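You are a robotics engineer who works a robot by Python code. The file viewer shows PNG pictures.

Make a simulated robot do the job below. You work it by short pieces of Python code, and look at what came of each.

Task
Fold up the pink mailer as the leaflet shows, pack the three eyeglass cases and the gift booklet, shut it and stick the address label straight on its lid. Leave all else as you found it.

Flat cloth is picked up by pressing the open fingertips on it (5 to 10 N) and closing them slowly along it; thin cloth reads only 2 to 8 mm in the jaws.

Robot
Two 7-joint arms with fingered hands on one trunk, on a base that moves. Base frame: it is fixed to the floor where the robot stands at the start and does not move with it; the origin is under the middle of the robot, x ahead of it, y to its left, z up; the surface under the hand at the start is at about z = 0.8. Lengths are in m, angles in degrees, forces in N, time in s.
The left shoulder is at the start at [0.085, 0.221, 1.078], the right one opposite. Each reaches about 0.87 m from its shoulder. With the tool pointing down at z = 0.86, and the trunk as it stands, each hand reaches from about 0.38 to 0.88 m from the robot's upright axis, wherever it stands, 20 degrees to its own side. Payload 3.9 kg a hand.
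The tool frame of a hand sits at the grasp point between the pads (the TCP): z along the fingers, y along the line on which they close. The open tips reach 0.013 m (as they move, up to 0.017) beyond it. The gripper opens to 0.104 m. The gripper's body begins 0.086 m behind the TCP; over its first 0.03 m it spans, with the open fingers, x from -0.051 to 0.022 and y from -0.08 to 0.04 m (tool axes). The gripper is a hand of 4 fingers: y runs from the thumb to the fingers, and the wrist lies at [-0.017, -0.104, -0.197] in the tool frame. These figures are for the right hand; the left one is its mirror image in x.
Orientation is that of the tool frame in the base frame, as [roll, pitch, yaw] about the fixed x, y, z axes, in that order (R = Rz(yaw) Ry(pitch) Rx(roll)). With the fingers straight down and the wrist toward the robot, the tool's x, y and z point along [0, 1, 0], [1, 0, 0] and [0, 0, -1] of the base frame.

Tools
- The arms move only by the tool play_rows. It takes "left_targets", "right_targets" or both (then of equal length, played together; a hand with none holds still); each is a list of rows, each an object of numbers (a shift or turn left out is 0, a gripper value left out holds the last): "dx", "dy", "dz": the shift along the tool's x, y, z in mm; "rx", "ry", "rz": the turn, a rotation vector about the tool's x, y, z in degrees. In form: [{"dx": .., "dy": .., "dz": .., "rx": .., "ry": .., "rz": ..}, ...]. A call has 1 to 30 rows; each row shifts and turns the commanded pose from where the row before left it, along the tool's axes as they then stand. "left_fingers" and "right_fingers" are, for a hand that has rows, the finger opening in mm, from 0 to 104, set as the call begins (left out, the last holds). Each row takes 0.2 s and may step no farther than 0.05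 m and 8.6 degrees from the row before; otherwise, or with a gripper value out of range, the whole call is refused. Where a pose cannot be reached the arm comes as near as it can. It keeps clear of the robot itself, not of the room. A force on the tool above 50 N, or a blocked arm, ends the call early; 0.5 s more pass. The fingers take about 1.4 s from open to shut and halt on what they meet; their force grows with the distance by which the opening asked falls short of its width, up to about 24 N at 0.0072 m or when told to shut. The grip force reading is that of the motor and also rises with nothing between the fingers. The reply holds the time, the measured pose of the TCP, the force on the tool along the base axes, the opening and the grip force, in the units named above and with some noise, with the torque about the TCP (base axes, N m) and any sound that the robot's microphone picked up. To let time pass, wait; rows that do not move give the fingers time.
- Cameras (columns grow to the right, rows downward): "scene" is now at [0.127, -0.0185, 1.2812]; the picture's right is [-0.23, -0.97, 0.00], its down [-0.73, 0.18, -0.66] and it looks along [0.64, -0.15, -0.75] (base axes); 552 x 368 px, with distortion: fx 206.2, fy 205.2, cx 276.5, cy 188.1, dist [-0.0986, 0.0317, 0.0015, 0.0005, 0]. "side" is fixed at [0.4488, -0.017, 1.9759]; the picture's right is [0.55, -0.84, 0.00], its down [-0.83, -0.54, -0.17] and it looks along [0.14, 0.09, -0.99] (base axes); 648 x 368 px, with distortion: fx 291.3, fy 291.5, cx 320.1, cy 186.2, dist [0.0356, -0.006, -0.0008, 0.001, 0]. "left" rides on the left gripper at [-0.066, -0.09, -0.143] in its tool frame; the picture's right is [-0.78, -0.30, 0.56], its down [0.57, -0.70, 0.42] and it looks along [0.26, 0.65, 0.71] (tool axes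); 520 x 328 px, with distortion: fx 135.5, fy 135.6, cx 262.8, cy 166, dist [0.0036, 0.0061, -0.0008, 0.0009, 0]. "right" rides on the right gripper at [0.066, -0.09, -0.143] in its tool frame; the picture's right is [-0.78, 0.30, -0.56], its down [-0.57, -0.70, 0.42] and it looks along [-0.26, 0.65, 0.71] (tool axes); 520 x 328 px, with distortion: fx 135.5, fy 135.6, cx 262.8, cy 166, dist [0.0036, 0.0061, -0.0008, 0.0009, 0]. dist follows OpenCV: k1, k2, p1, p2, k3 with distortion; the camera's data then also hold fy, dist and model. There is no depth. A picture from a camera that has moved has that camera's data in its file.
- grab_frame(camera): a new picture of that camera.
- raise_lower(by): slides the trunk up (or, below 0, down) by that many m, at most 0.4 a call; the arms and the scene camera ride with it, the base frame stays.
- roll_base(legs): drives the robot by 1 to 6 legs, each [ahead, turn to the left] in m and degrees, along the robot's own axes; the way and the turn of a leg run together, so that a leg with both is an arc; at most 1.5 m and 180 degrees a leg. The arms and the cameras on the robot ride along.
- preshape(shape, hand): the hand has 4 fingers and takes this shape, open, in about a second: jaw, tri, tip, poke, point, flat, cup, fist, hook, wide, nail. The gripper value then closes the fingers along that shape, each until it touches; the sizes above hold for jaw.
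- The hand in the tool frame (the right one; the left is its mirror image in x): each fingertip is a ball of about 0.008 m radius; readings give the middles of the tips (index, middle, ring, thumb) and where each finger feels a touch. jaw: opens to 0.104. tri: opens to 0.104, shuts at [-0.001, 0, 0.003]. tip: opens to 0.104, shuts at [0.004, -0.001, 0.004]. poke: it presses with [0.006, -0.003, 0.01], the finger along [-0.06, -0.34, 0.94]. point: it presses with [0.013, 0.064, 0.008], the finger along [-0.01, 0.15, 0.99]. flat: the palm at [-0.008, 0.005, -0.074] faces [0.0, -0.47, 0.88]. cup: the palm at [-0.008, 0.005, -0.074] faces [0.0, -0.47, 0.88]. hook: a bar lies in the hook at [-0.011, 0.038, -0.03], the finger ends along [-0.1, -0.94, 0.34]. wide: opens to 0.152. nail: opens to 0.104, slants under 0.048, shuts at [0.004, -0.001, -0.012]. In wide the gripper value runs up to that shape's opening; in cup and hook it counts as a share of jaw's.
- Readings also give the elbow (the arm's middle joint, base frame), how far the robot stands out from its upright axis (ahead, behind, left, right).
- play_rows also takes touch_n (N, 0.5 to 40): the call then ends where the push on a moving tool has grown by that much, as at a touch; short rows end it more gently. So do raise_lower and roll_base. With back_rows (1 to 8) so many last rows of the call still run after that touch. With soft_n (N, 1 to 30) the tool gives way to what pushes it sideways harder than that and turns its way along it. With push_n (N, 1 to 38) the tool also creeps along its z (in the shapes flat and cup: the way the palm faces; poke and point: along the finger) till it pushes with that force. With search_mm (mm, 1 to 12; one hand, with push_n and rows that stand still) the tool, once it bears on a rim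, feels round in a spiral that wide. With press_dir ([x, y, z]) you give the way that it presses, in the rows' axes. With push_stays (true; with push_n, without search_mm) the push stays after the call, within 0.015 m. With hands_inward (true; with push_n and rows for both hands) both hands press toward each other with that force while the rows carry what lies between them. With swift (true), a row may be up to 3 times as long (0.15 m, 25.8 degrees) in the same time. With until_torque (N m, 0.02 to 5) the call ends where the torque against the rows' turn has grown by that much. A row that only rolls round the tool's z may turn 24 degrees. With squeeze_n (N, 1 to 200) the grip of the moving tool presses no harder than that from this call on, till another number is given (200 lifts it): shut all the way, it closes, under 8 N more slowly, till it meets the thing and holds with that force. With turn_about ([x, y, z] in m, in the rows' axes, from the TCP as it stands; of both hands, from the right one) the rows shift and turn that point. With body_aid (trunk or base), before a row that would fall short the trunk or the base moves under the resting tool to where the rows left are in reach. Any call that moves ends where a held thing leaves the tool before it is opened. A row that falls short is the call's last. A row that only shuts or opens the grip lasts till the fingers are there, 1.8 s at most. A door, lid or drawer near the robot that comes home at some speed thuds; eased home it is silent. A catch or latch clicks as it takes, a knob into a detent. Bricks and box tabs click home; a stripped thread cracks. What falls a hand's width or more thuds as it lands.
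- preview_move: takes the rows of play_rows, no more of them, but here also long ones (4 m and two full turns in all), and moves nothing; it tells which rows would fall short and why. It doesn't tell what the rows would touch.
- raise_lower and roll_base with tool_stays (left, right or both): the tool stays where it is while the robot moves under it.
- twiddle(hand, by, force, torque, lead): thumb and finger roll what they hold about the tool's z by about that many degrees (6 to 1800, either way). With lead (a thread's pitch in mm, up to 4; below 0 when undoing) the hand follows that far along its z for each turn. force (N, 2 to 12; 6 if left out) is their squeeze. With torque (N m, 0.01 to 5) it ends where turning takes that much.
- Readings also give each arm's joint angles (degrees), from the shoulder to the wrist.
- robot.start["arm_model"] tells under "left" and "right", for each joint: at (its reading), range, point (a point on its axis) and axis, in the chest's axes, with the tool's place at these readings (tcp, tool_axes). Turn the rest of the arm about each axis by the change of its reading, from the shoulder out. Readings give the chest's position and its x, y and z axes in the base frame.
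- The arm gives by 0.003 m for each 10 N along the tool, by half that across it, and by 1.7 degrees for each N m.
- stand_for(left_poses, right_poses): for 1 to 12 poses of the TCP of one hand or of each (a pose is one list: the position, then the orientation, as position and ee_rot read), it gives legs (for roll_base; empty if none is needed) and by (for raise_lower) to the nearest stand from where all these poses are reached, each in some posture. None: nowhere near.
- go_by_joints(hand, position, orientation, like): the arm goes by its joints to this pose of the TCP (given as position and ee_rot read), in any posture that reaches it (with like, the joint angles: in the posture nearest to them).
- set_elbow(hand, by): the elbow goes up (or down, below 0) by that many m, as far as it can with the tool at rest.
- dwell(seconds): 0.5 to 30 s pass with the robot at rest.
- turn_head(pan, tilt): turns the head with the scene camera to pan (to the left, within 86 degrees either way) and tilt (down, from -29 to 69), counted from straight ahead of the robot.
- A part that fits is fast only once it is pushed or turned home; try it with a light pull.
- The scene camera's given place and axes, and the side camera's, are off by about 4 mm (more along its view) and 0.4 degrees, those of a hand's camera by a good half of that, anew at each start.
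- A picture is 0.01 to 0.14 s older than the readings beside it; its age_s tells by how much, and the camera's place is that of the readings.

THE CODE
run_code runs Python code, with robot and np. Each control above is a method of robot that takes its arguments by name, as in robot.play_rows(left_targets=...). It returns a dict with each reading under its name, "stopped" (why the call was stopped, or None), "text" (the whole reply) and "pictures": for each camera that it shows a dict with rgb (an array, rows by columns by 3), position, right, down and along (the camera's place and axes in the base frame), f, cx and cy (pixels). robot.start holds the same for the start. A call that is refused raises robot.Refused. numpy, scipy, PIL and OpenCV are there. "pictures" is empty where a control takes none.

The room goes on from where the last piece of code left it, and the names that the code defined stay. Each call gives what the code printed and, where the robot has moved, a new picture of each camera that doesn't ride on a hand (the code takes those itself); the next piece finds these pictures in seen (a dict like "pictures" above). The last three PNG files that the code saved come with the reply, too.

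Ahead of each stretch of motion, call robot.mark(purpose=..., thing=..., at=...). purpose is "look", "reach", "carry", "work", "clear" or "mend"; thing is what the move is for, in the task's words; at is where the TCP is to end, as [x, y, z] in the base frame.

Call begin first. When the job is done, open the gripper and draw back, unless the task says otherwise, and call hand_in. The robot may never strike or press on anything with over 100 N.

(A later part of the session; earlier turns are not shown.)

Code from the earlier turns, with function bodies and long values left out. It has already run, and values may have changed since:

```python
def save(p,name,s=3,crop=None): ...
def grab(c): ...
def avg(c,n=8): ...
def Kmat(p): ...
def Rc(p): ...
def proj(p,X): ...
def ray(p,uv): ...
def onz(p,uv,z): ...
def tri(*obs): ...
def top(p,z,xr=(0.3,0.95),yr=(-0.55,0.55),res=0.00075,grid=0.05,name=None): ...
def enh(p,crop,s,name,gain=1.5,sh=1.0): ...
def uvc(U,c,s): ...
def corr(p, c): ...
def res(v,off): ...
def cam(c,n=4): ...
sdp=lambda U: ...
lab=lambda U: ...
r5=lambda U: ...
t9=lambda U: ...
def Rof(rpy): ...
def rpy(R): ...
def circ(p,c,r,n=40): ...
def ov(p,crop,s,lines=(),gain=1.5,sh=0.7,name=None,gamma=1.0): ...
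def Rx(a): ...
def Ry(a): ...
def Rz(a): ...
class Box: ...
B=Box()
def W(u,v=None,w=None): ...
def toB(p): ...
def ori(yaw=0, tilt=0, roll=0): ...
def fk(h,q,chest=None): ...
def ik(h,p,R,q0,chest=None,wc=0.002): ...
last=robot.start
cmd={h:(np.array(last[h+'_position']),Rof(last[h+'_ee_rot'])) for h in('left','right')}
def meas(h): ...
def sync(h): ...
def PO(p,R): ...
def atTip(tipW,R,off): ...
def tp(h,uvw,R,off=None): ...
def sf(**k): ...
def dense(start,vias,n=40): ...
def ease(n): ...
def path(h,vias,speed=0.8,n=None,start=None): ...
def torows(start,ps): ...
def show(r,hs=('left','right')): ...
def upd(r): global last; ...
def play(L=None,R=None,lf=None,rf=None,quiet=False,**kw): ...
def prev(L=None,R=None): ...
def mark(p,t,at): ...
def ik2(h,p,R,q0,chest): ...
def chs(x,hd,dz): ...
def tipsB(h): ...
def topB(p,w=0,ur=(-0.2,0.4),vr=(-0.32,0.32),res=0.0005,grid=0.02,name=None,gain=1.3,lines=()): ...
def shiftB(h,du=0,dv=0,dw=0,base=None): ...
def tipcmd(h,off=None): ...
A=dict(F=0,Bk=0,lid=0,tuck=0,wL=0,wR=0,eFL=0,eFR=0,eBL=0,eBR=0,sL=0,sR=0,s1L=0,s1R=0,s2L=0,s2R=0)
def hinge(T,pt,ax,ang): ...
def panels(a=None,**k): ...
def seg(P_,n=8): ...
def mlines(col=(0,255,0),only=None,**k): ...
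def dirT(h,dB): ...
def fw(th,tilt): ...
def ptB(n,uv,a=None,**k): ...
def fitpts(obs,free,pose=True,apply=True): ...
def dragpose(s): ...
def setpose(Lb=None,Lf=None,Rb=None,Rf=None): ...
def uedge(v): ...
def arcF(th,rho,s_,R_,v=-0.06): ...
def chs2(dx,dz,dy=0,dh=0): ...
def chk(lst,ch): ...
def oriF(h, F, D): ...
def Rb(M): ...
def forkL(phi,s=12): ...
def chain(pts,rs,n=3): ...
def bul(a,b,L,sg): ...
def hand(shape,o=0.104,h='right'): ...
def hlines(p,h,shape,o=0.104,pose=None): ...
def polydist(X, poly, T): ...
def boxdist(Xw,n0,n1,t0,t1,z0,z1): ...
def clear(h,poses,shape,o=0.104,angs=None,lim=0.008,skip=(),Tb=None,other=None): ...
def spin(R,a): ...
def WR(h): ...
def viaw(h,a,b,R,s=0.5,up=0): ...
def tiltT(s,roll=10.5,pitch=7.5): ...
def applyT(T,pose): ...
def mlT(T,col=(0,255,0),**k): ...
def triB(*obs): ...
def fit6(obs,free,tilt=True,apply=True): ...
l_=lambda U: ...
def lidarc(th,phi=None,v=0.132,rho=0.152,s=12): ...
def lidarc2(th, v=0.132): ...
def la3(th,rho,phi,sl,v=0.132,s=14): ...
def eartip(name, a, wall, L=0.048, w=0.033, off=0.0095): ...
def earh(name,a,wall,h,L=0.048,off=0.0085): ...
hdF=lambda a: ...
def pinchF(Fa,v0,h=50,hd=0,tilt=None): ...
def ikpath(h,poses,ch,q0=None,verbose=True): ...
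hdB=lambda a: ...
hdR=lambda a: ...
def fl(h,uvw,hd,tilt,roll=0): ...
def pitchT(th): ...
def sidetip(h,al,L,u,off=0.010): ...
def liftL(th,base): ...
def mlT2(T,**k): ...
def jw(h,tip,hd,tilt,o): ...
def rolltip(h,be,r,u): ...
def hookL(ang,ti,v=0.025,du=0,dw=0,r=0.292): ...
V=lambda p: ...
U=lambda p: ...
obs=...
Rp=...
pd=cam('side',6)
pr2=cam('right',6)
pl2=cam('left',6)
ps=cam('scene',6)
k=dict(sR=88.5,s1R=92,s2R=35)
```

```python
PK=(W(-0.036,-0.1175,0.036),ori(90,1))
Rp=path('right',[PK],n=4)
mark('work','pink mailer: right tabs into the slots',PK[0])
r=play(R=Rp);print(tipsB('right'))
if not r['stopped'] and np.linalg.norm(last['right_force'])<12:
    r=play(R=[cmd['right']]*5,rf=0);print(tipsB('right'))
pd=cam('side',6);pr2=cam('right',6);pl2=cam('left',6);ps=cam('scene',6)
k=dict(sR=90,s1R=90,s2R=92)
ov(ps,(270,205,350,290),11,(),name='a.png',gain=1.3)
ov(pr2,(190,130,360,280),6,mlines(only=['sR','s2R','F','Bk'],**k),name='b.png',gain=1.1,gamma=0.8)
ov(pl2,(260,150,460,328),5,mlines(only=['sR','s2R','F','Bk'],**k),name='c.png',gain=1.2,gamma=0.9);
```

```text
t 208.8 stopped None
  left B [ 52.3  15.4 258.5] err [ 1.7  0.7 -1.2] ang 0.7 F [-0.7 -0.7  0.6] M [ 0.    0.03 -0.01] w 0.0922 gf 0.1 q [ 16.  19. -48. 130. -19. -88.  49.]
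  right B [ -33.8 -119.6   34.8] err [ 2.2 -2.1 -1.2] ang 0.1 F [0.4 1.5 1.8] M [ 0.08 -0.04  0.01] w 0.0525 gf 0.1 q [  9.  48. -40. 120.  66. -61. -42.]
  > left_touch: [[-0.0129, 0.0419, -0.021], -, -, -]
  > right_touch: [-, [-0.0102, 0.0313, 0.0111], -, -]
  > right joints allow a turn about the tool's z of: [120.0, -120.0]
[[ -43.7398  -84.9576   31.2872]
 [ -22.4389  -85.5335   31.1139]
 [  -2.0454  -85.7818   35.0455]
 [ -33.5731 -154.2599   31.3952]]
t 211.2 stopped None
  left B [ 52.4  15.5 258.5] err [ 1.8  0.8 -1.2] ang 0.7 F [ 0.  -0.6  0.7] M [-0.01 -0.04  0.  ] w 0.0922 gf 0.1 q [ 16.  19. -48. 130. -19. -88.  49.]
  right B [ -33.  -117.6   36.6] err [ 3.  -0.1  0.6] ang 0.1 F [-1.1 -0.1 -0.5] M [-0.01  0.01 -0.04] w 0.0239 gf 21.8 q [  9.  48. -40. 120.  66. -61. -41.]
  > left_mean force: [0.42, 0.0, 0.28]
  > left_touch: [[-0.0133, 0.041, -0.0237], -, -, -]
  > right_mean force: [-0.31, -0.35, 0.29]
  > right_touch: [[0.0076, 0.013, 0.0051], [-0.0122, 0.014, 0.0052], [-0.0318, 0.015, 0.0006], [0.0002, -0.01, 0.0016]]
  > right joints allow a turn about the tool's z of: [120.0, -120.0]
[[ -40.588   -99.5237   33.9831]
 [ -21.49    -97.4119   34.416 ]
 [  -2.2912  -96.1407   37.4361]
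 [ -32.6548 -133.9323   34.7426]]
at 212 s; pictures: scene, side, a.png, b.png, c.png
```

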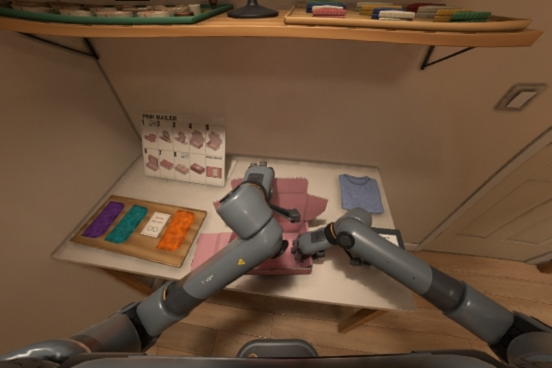

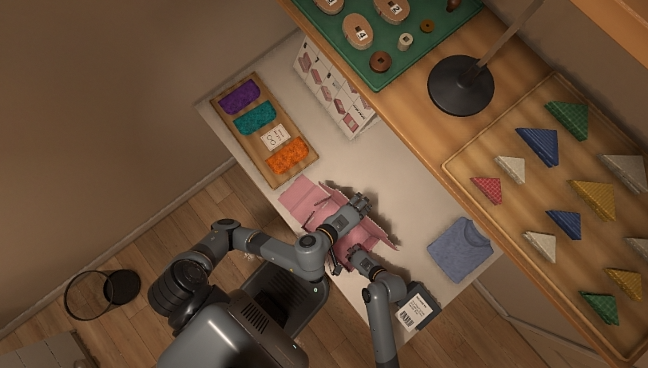

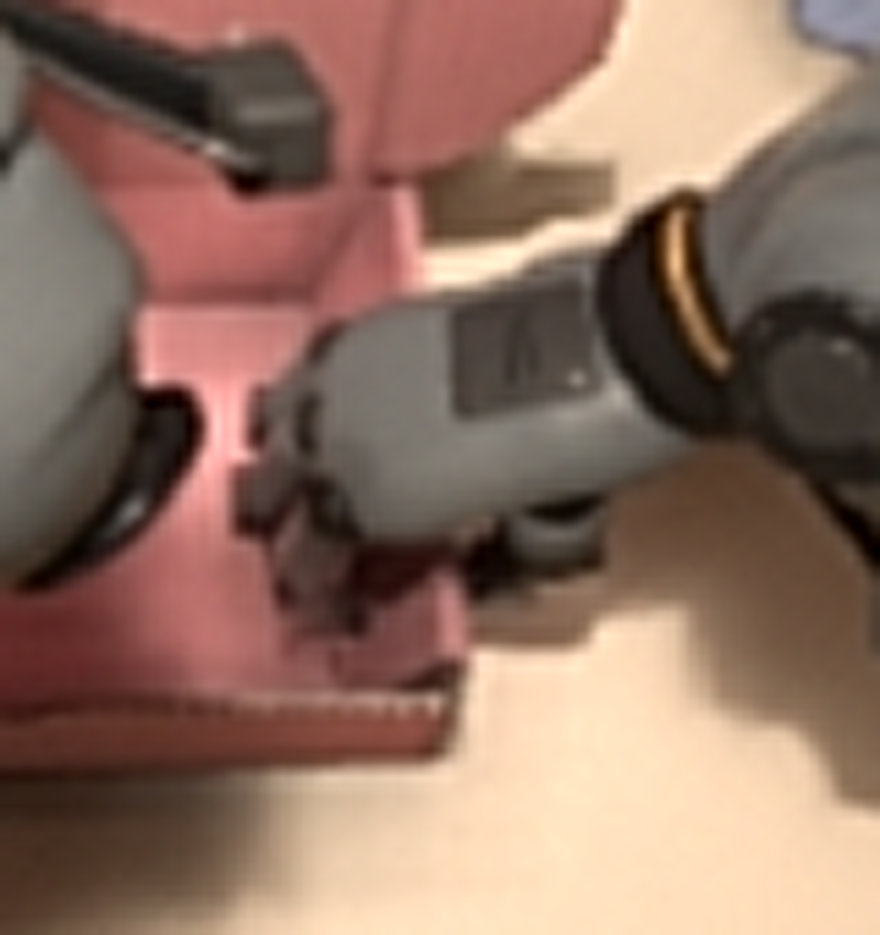

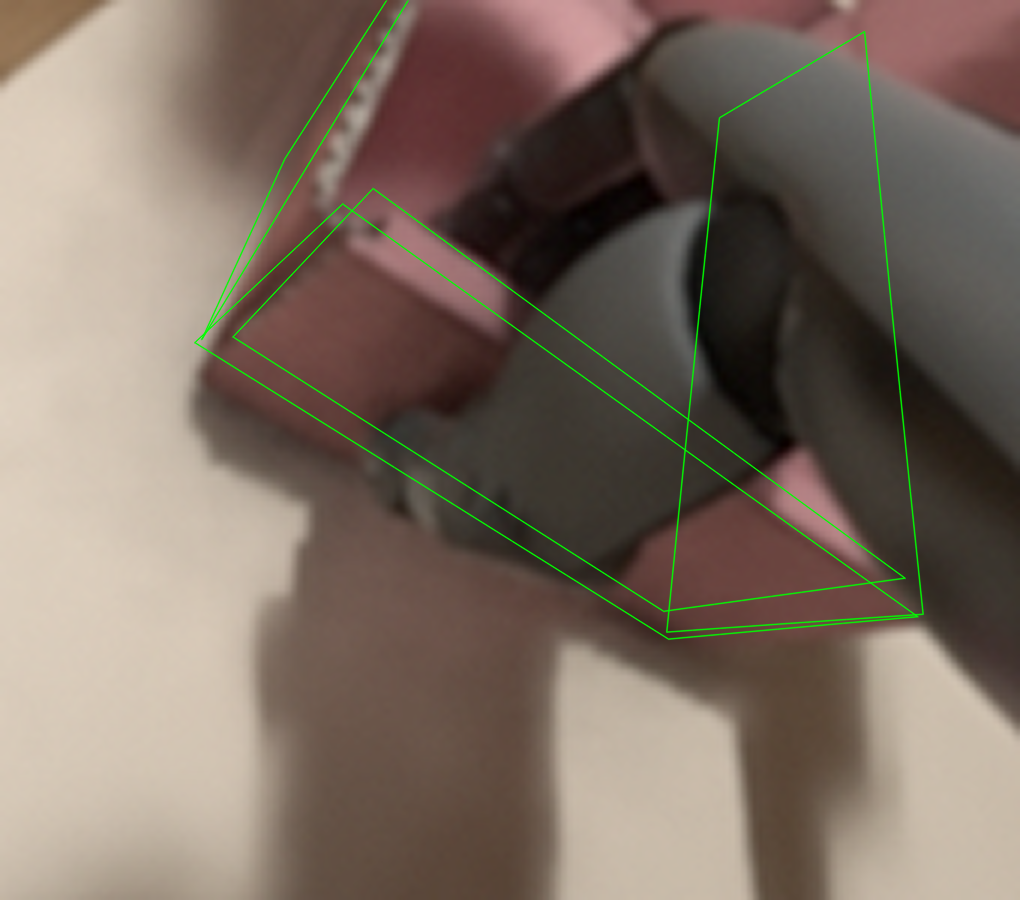

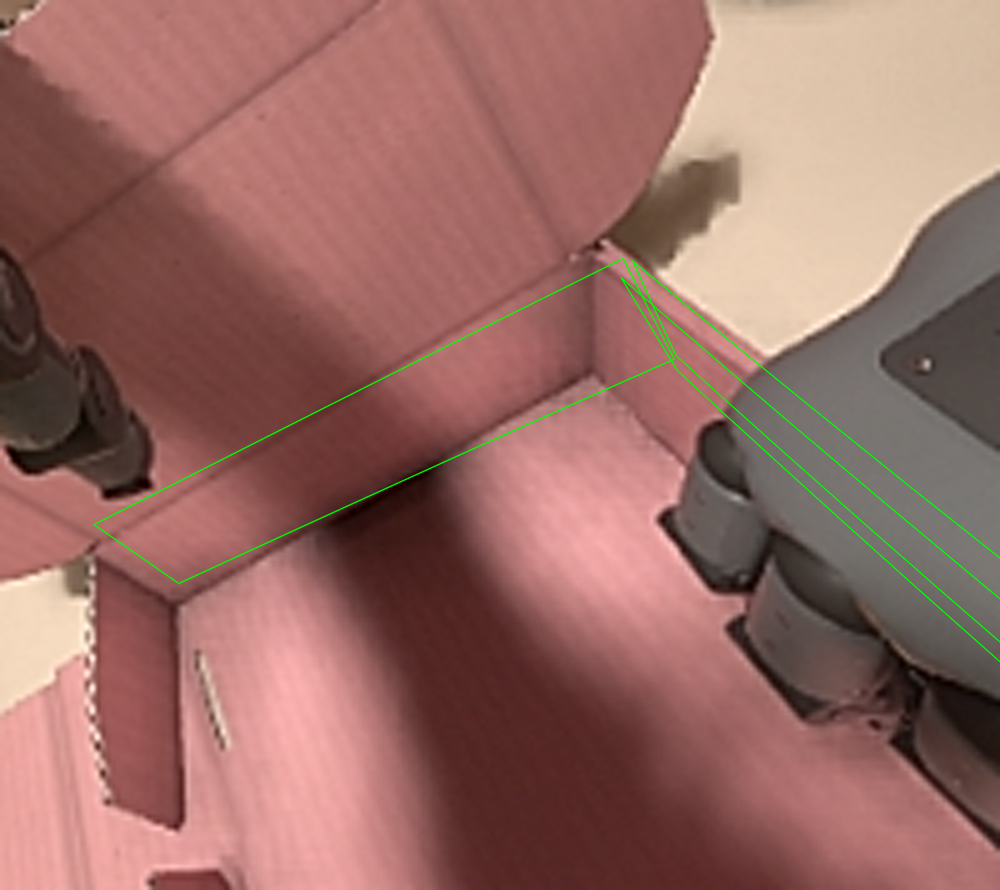

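```python
pd=cam('side',8);pl2=cam('left',8)
topB(pd,0,(-0.12,0.12),(-0.2,0.3),0.0005,name='a.png')
ov(pl2,(360,185,430,265),13,(),name='b.png',gain=1.2,gamma=0.9)
ov(pr2,(215,150,285,205),14,(),name='c.png',gain=1.2,gamma=0.8);
```

```text
at 212 s; pictures: a.png, b.png, c.png
```

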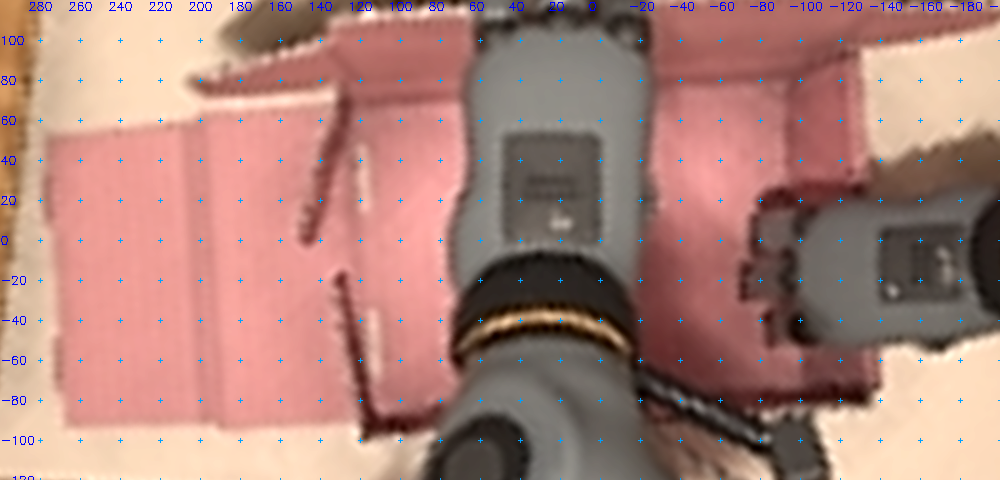

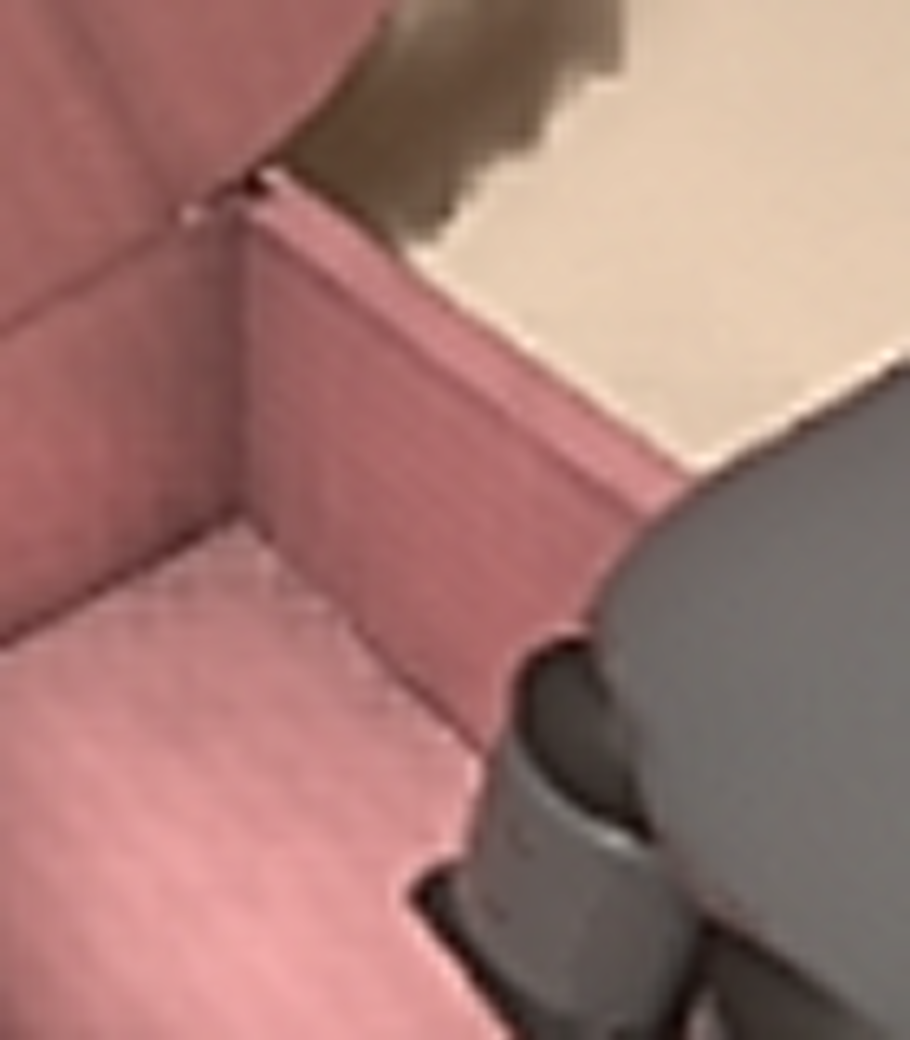

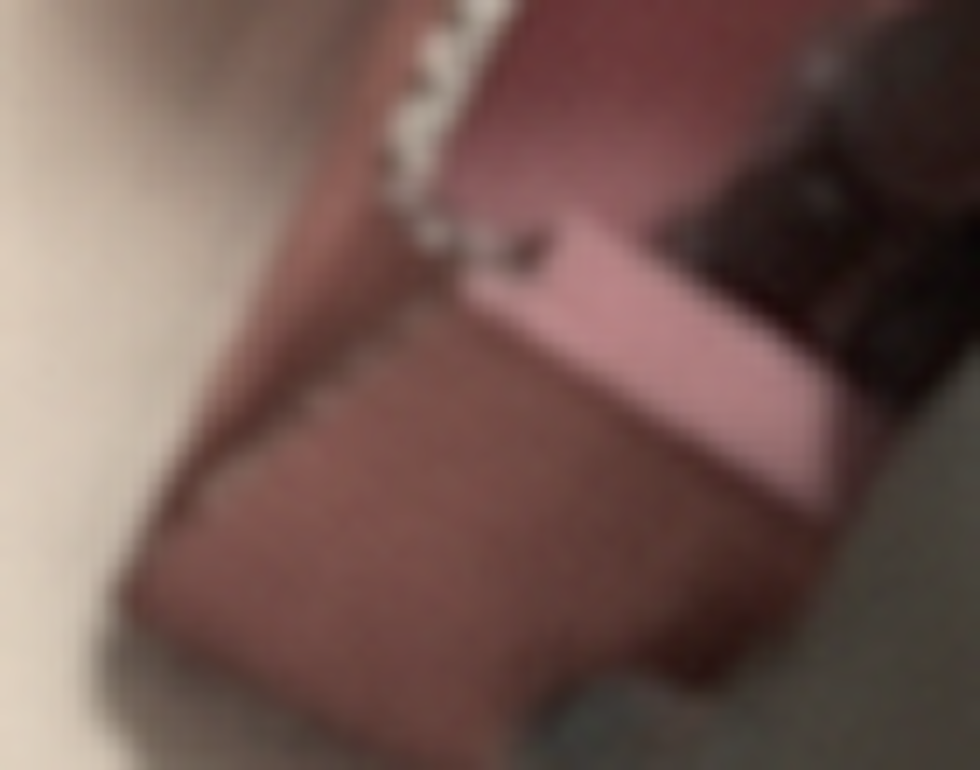

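```python
setpose((31.5,116.5),(-52,111.1))
print(tipsB('right'),toB(meas('right')[0]))
PK=(W(-0.030,-0.1135,0.0175),ori(90,0))
Rp=[cmd['right']]+path('right',[PK],n=4)
mark('mend','pink mailer: right tabs into the slots',PK[0])
r=play(R=Rp,rf=42);print(tipsB('right'))
pl2=cam('left',4);ov(pl2,(260,150,460,328),5,mlines(only=['sR','F','Bk','base'],sR=90),name='a.png',gain=1.2,gamma=0.9)
if not r['stopped'] and np.linalg.norm(last['right_force'])<12:
    r=play(R=[shiftB('right',0,-0.002,0),shiftB('right',0,-0.004,0)]+[shiftB('right',0,-0.005,0)]*3,rf=0);print(tipsB('right'))
pd=cam('side',6);pr2=cam('right',6);pl2=cam('left',6);ps=cam('scene',6)
k=dict(sR=90,s1R=90,s2R=92)
ov(pr2,(190,110,380,280),5.5,mlines(only=['sR','s2R','F','Bk'],**k),name='b.png',gain=1.1,gamma=0.8)
ov(pl2,(260,150,460,328),5,mlines(only=['sR','s2R','F','Bk'],**k),name='c.png',gain=1.2,gamma=0.9);
```

```text
shift [-2.7316 -2.4571] 3.7002030955284617 now [ 0.5086 -0.075   0.803 ] -9.855023212474475 n 0.5075377448873484 t 0.08171499210202193
[[ -44.0417  -94.4212   33.9831]
 [ -24.8473  -93.5462   34.416 ]
 [  -5.6065  -93.5166   37.4361]
 [ -38.3457 -129.27     34.7426]] [-0.0376 -0.1129  0.0366]
t 213.8 stopped None
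  left B [ 56.   14.3 258.5] err [ 1.6  0.6 -1.2] ang 0.6 F [0.3 0.5 0.5] M [ 0.01  0.   -0.04] w 0.0928 gf 0.2 q [ 16.  19. -48. 130. -19. -88.  49.]
  right B [ -26.7 -113.6   18.3] err [ 3.3 -0.1  0.8] ang 0.1 F [-0.8  1.2  0.8] M [0.05 0.02 0.01] w 0.0419 gf 0.0 q [ 12.  46. -42. 115.  68. -62. -47.]
  > right_touch: [[0.009, 0.0214, 0.007], [-0.0103, 0.0222, 0.0065], -, -]
  > right joints allow a turn about the tool's z of: [120.0, -120.0]
[[ -34.7034  -84.2537   14.686 ]
 [ -15.503   -84.5688   14.3196]
 [   5.1908  -83.9851   18.1557]
 [ -26.7515 -143.66     15.5   ]]
t 215.3 stopped None
  left B [ 56.2  14.2 258.5] err [ 1.8  0.5 -1.2] ang 0.7 F [ 1.2 -0.5  0. ] M [-0.05  0.01  0.01] w 0.0922 gf 0.0 q [ 16.  19. -48. 130. -19. -88.  49.]
  right B [ -27.3 -118.8   15.9] err [ 2.7 -0.3 -1.6] ang 0.1 F [ 1.  -0.9  0.7] M [-0.05  0.    0.01] w 0.0202 gf 24.3 q [ 12.  47. -41. 115.  68. -62. -47.]
  > left_mean force: [0.32, -0.11, 0.11]
  > left_touch: [[-0.0135, 0.0416, -0.0239], -, -, -]
  > right_mean force: [-0.18, 0.08, -0.07]
  > right_touch: [[0.0076, 0.0091, 0.003], [-0.0108, 0.0101, 0.0023], [-0.0313, 0.0106, -0.0019], [-0.0003, -0.0034, -0.0001]]
  > right joints allow a turn about the tool's z of: [120.0, -120.0]
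[[ -35.1224 -105.0398   13.3623]
 [ -16.2214 -103.0541   13.6918]
 [   4.0748 -100.6644   16.923 ]
 [ -27.2451 -128.2416   15.9166]]
at 215 s; pictures: scene, side, a.png, b.png, c.png
```

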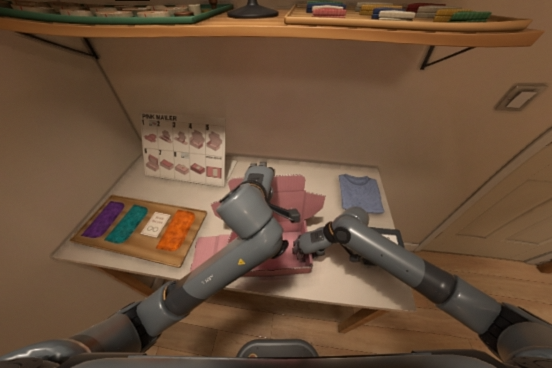

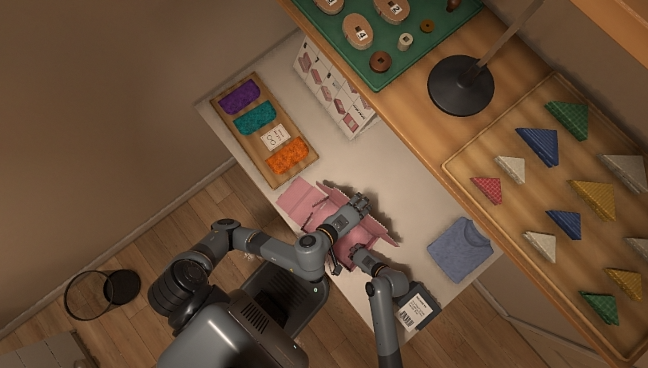

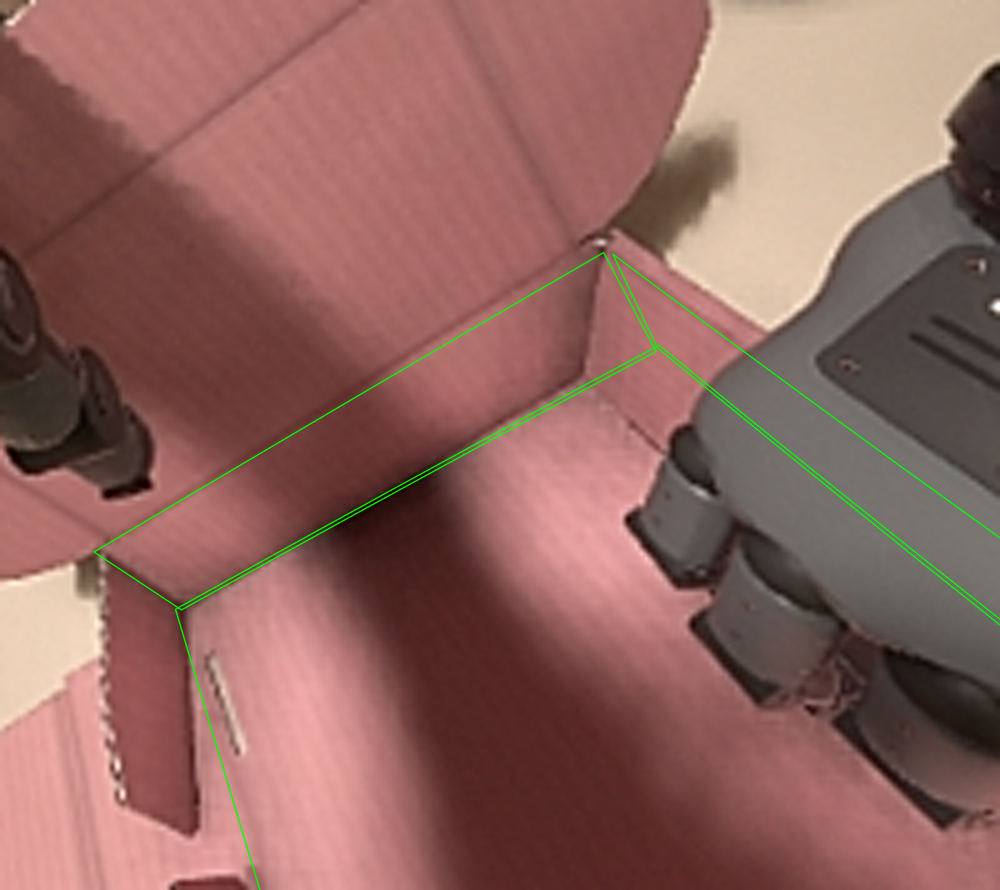

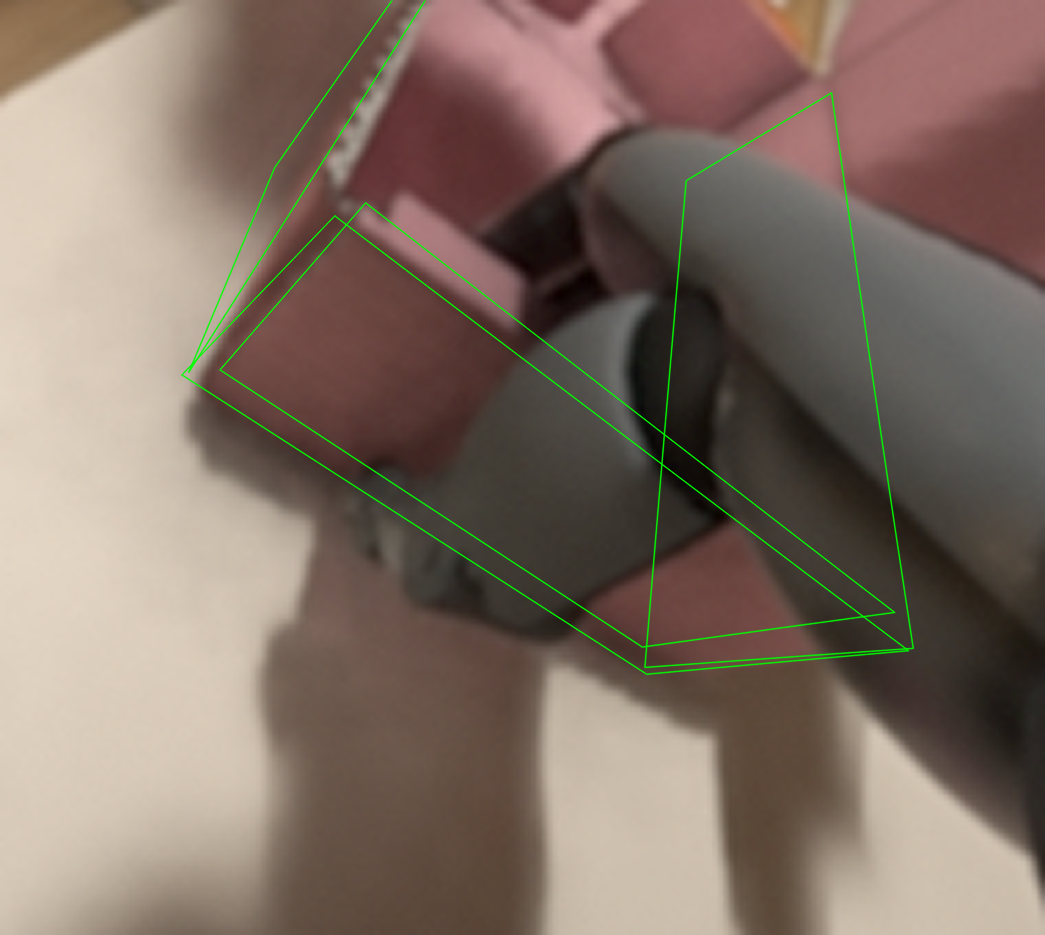

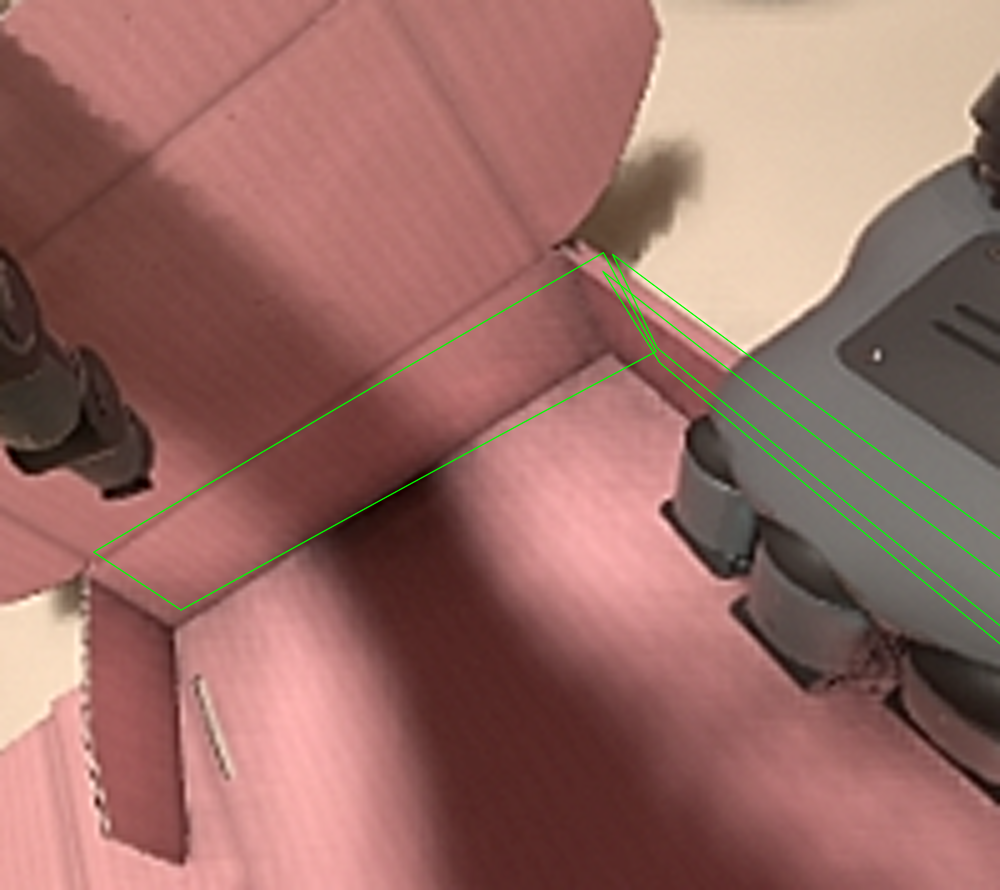

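```python
r=upd(robot.dwell(seconds=0.6));show(r);print(tipsB('right'));print(r['text'][-600:])
pd=cam('side',8);pl2=cam('left',8);pr2=cam('right',8)
topB(pd,0,(-0.12,0.12),(-0.2,0.3),0.0005,name='a.png')
ov(pl2,(355,185,425,265),13,(),name='b.png',gain=1.2,gamma=0.9)
ov(pr2,(215,125,300,200),12,(),name='c.png',gain=1.2,gamma=0.8);
```

```text
t 215.9 stopped None
  left B [ 56.1  14.1 258.6] err [ 1.7  0.4 -1.1] ang 0.6 F [ 1.2 -1.   0.4] M [-0.01  0.03  0.01] w 0.0923 gf 0.0 q [ 16.  19. -48. 130. -19. -88.  49.]
  right B [ -27.4 -118.7   16. ] err [ 2.6 -0.2 -1.5] ang 0.2 F [-0.6 -0.7 -0.2] M [-0.06  0.02  0.04] w 0.0162 gf 23.4 q [ 12.  47. -41. 115.  68. -62. -47.]
  > left_mean force: [0.08, -0.33, 0.26]
  > left_touch: [[-0.013, 0.0408, -0.0237], -, -, -]
  > right_mean force: [-0.4, -0.34, -0.11]
  > right_touch: [[0.0077, 0.0078, 0.0024], [-0.0109, 0.0087, 0.0029], [-0.0305, 0.0094, -0.0005], [0.0005, -0.0029, 0.0002]]
[[ -35.2331 -104.642    12.9478]
 [ -16.1341 -103.4562   13.5124]
 [   3.7546 -103.066    16.8812]
 [ -27.2622 -128.143    16.0168]]
3], [-0.0112, 0.0153, 0.0025], [-0.0311, 0.0157, -0.0008], [-0.0001, -0.0094, 0.0]]
right_touch: [[0.0077, 0.0078, 0.0024], [-0.0109, 0.0087, 0.0029], [-0.0305, 0.0094, -0.0005], [0.0005, -0.0029, 0.0002]]
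right_joint angles: [12.0, 46.9, -41.3, 114.9, 68.2, -61.8, -47.2]
right_elbow: [0.1494, -0.4535, 1.0724]
trunk travel left (down, up): [-0.725, 0.215]
robot x, y, heading: [0.0707, -0.0191, -9.6]
stands out: [0.566, 0.24, 0.367, 0.496]
chest position: [0.0699, -0.0165, 1.273]
chest axes: [[0.986, -0.1665, -0.0001], [0.1665, 0.986, 0.0001], [0.0001, -0.0002, 1.0]]
head pan, tilt: [0.0, 47.9]
at 216 s; pictures: scene, side, a.png, b.png, c.png
```

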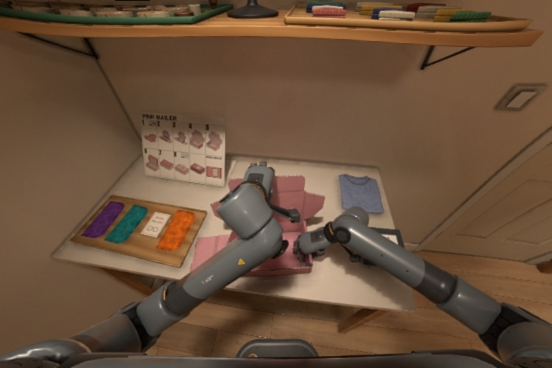

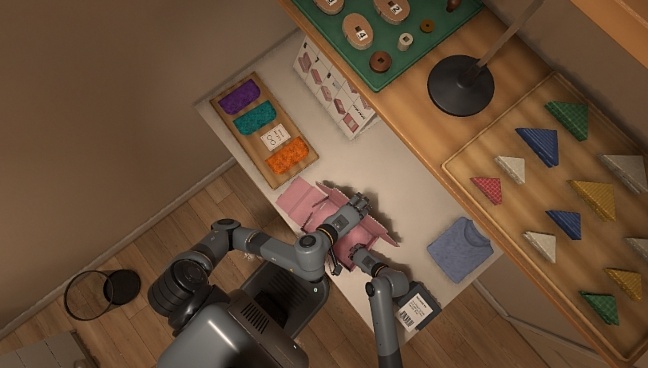

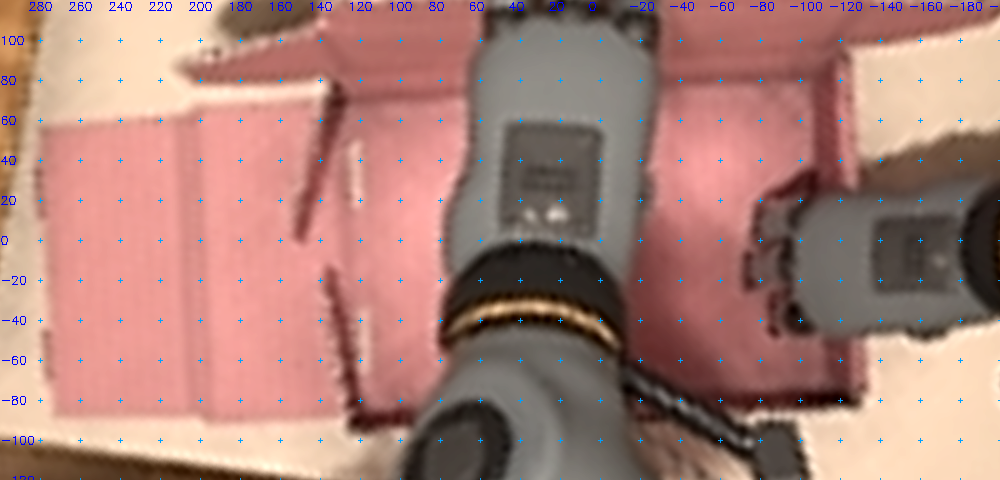

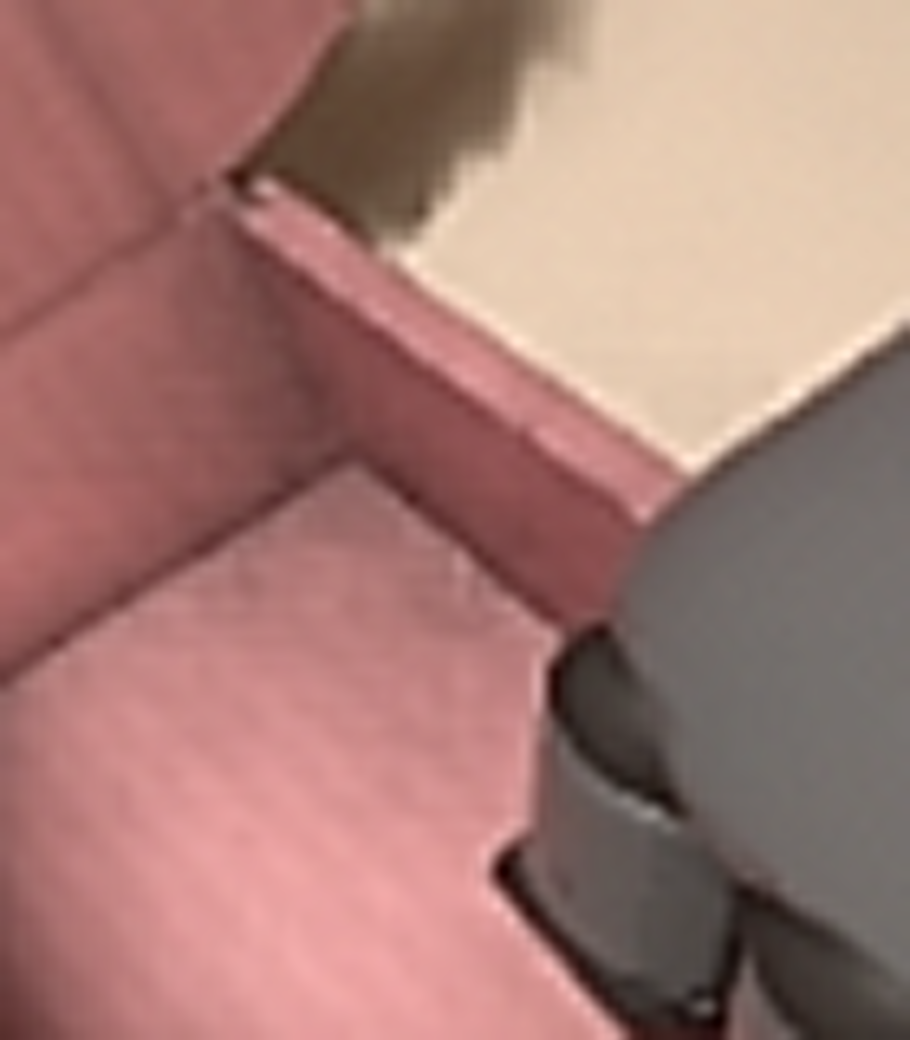

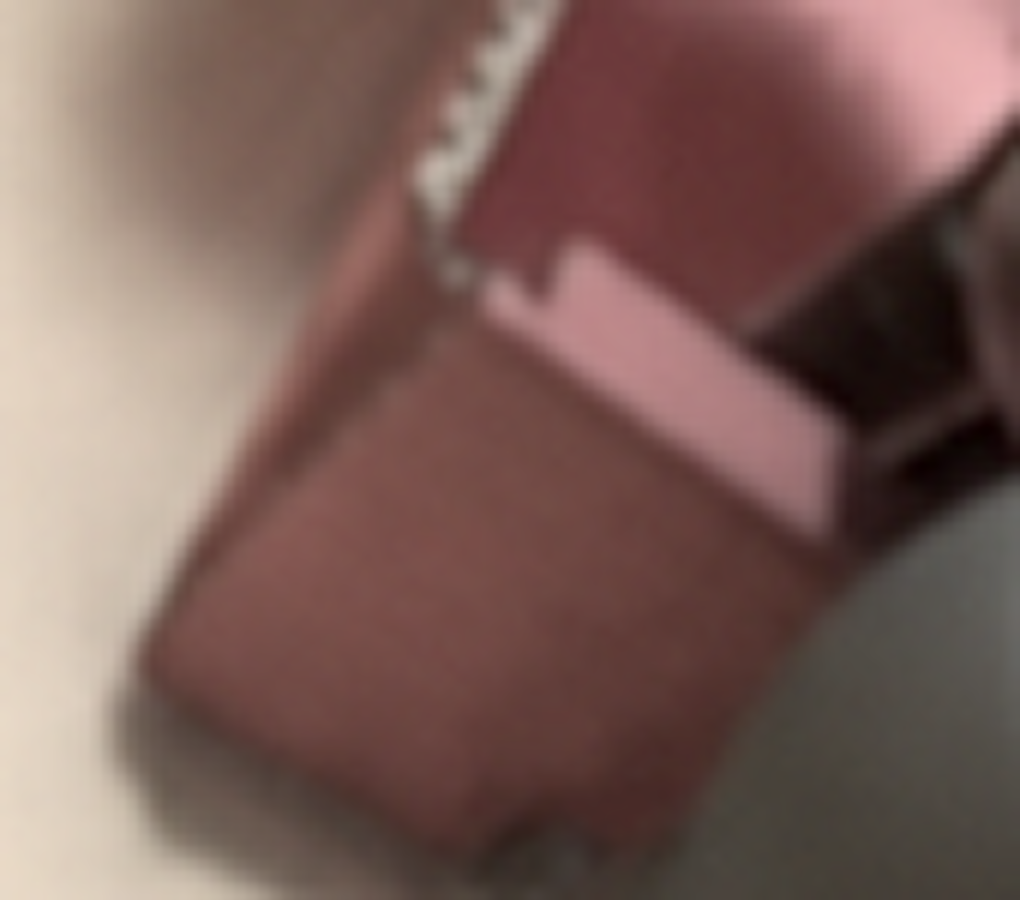

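```python
print(list(robot.start.keys()));print([k for k in last.keys() if k not in robot.start]);print(r['text'])
```

```text
['stopped', 'text', 't', 'left_position', 'left_ee_rot', 'left_force', 'left_moment', 'left_grip_width', 'left_gripper_force', 'left_shape', 'left_fingertips', 'left_joint angles', 'left_elbow', 'right_position', 'right_ee_rot', 'right_force', 'right_moment', 'right_grip_width', 'right_gripper_force', 'right_shape', 'right_fingertips', 'right_joint angles', 'right_elbow', 'trunk travel left (down, up)', 'robot x, y, heading', 'stands out', 'chest position', 'chest axes', 'head pan, tilt', 'pictures', 'arm_model']
["left joints allow a turn about the tool's z of", 'left_touch', 'stopped in row 6 (left hand)', 'left_mean force', 'left_still pressing with', 'right_mean force', "right joints allow a turn about the tool's z of", 'stopped in row 8 (right hand)', 'right_touch', 'stopped in row 6 (right hand)', 'right_still pressing with']
t: 215.9
left_position: [0.5663, -0.0707, 1.0616]
left_ee_rot: [159.3, -0.2, 76.0]
left_force: [1.0, -1.2, 0.4]
left_mean force: [0.08, -0.33, 0.26]
left_moment: [-0.01, 0.03, 0.01]
left_grip_width: 0.0923
left_gripper_force: 0.0
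left_shape: jaw
left_fingertips: [[-0.0125, 0.0532, 0.0038], [0.0116, 0.0551, 0.0036], [0.0348, 0.0559, -0.0005], [0.0004, -0.0558, 0.0018]]
left_touch: [[-0.013, 0.0408, -0.0237], -, -, -]
left_joint angles: [16.2, 19.3, -47.7, 129.9, -19.4, -87.9, 49.0]
left_elbow: [0.2911, 0.2437, 1.0081]
right_position: [0.4613, -0.1873, 0.819]
right_ee_rot: [-179.9, 0.2, 170.1]
right_force: [-0.7, -0.6, -0.2]
right_mean force: [-0.4, -0.34, -0.11]
right_moment: [-0.06, 0.03, 0.04]
right_grip_width: 0.0162
right_gripper_force: 23.4
right_shape: jaw
right_fingertips: [[0.0079, 0.0141, 0.003], [-0.0112, 0.0153, 0.0025], [-0.0311, 0.0157, -0.0008], [-0.0001, -0.0094, 0.0]]
right_touch: [[0.0077, 0.0078, 0.0024], [-0.0109, 0.0087, 0.0029], [-0.0305, 0.0094, -0.0005], [0.0005, -0.0029, 0.0002]]
right_joint angles: [12.0, 46.9, -41.3, 114.9, 68.2, -61.8, -47.2]
right_elbow: [0.1494, -0.4535, 1.0724]
trunk travel left (down, up): [-0.725, 0.215]
robot x, y, heading: [0.0707, -0.0191, -9.6]
stands out: [0.566, 0.24, 0.367, 0.496]
chest position: [0.0699, -0.0165, 1.273]
chest axes: [[0.986, -0.1665, -0.0001], [0.1665, 0.986, 0.0001], [0.0001, -0.0002, 1.0]]
head pan, tilt: [0.0, 47.9]
at 216 s; pictures: none, as the robot has not moved
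```

```python
p0,R0=cmd['right']
Rp=[(p0+[0,0,dz],Rb(Rx(a))@R0) for a,dz in((2.5,0.0003),(5,0.0006),(6,0.0008),(6,0.0008))]
print(np.round(toB(Rp[-1][0]+Rp[-1][1]@np.array([0,0.015,0]))-toB(p0+R0@np.array([0,0.015,0])),4))
mark('work','pink mailer: right tabs into the slots',p0)
r=play(R=Rp);print(tipsB('right'))
pl2=cam('left',6);pr2=cam('right',6)
ov(pl2,(355,185,425,265),13,(),name='b.png',gain=1.2,gamma=0.9)
ov(pr2,(215,125,300,200),12,(),name='c.png',gain=1.2,gamma=0.8);
```

```text
[ 0.     -0.0001  0.0024]
t 217.0 stopped None
  left B [ 56.3  14.3 258.8] err [ 1.9  0.7 -0.9] ang 0.6 F [ 0.4 -0.3  0.5] M [-0.02 -0.    0.03] w 0.0931 gf 0.0 q [ 16.  19. -48. 130. -19. -88.  49.]
  right B [ -29.2 -119.    18.2] err [ 0.8 -0.5 -0.1] ang 0.4 F [-0.3  0.7 -0.8] M [-0.05 -0.01  0.  ] w 0.0122 gf 23.8 q [ 10.  47. -38. 114.  75. -60. -54.]
  > left_touch: [[-0.0115, 0.0341, -0.0266], -, -, -]
  > right_touch: [[0.0084, 0.0068, 0.0029], [-0.0103, 0.0077, 0.0019], [-0.0313, 0.0089, -0.0012], [-0.0001, -0.0022, 0.001]]
  > right joints allow a turn about the tool's z of: [110.0, -230.0]
[[ -36.8346 -107.0677   15.7491]
 [ -18.8334 -105.5793   15.796 ]
 [   2.4683 -103.4378   20.4287]
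 [ -28.5506 -127.5291   17.3608]]
at 217 s; pictures: scene, side, b.png, c.png
```

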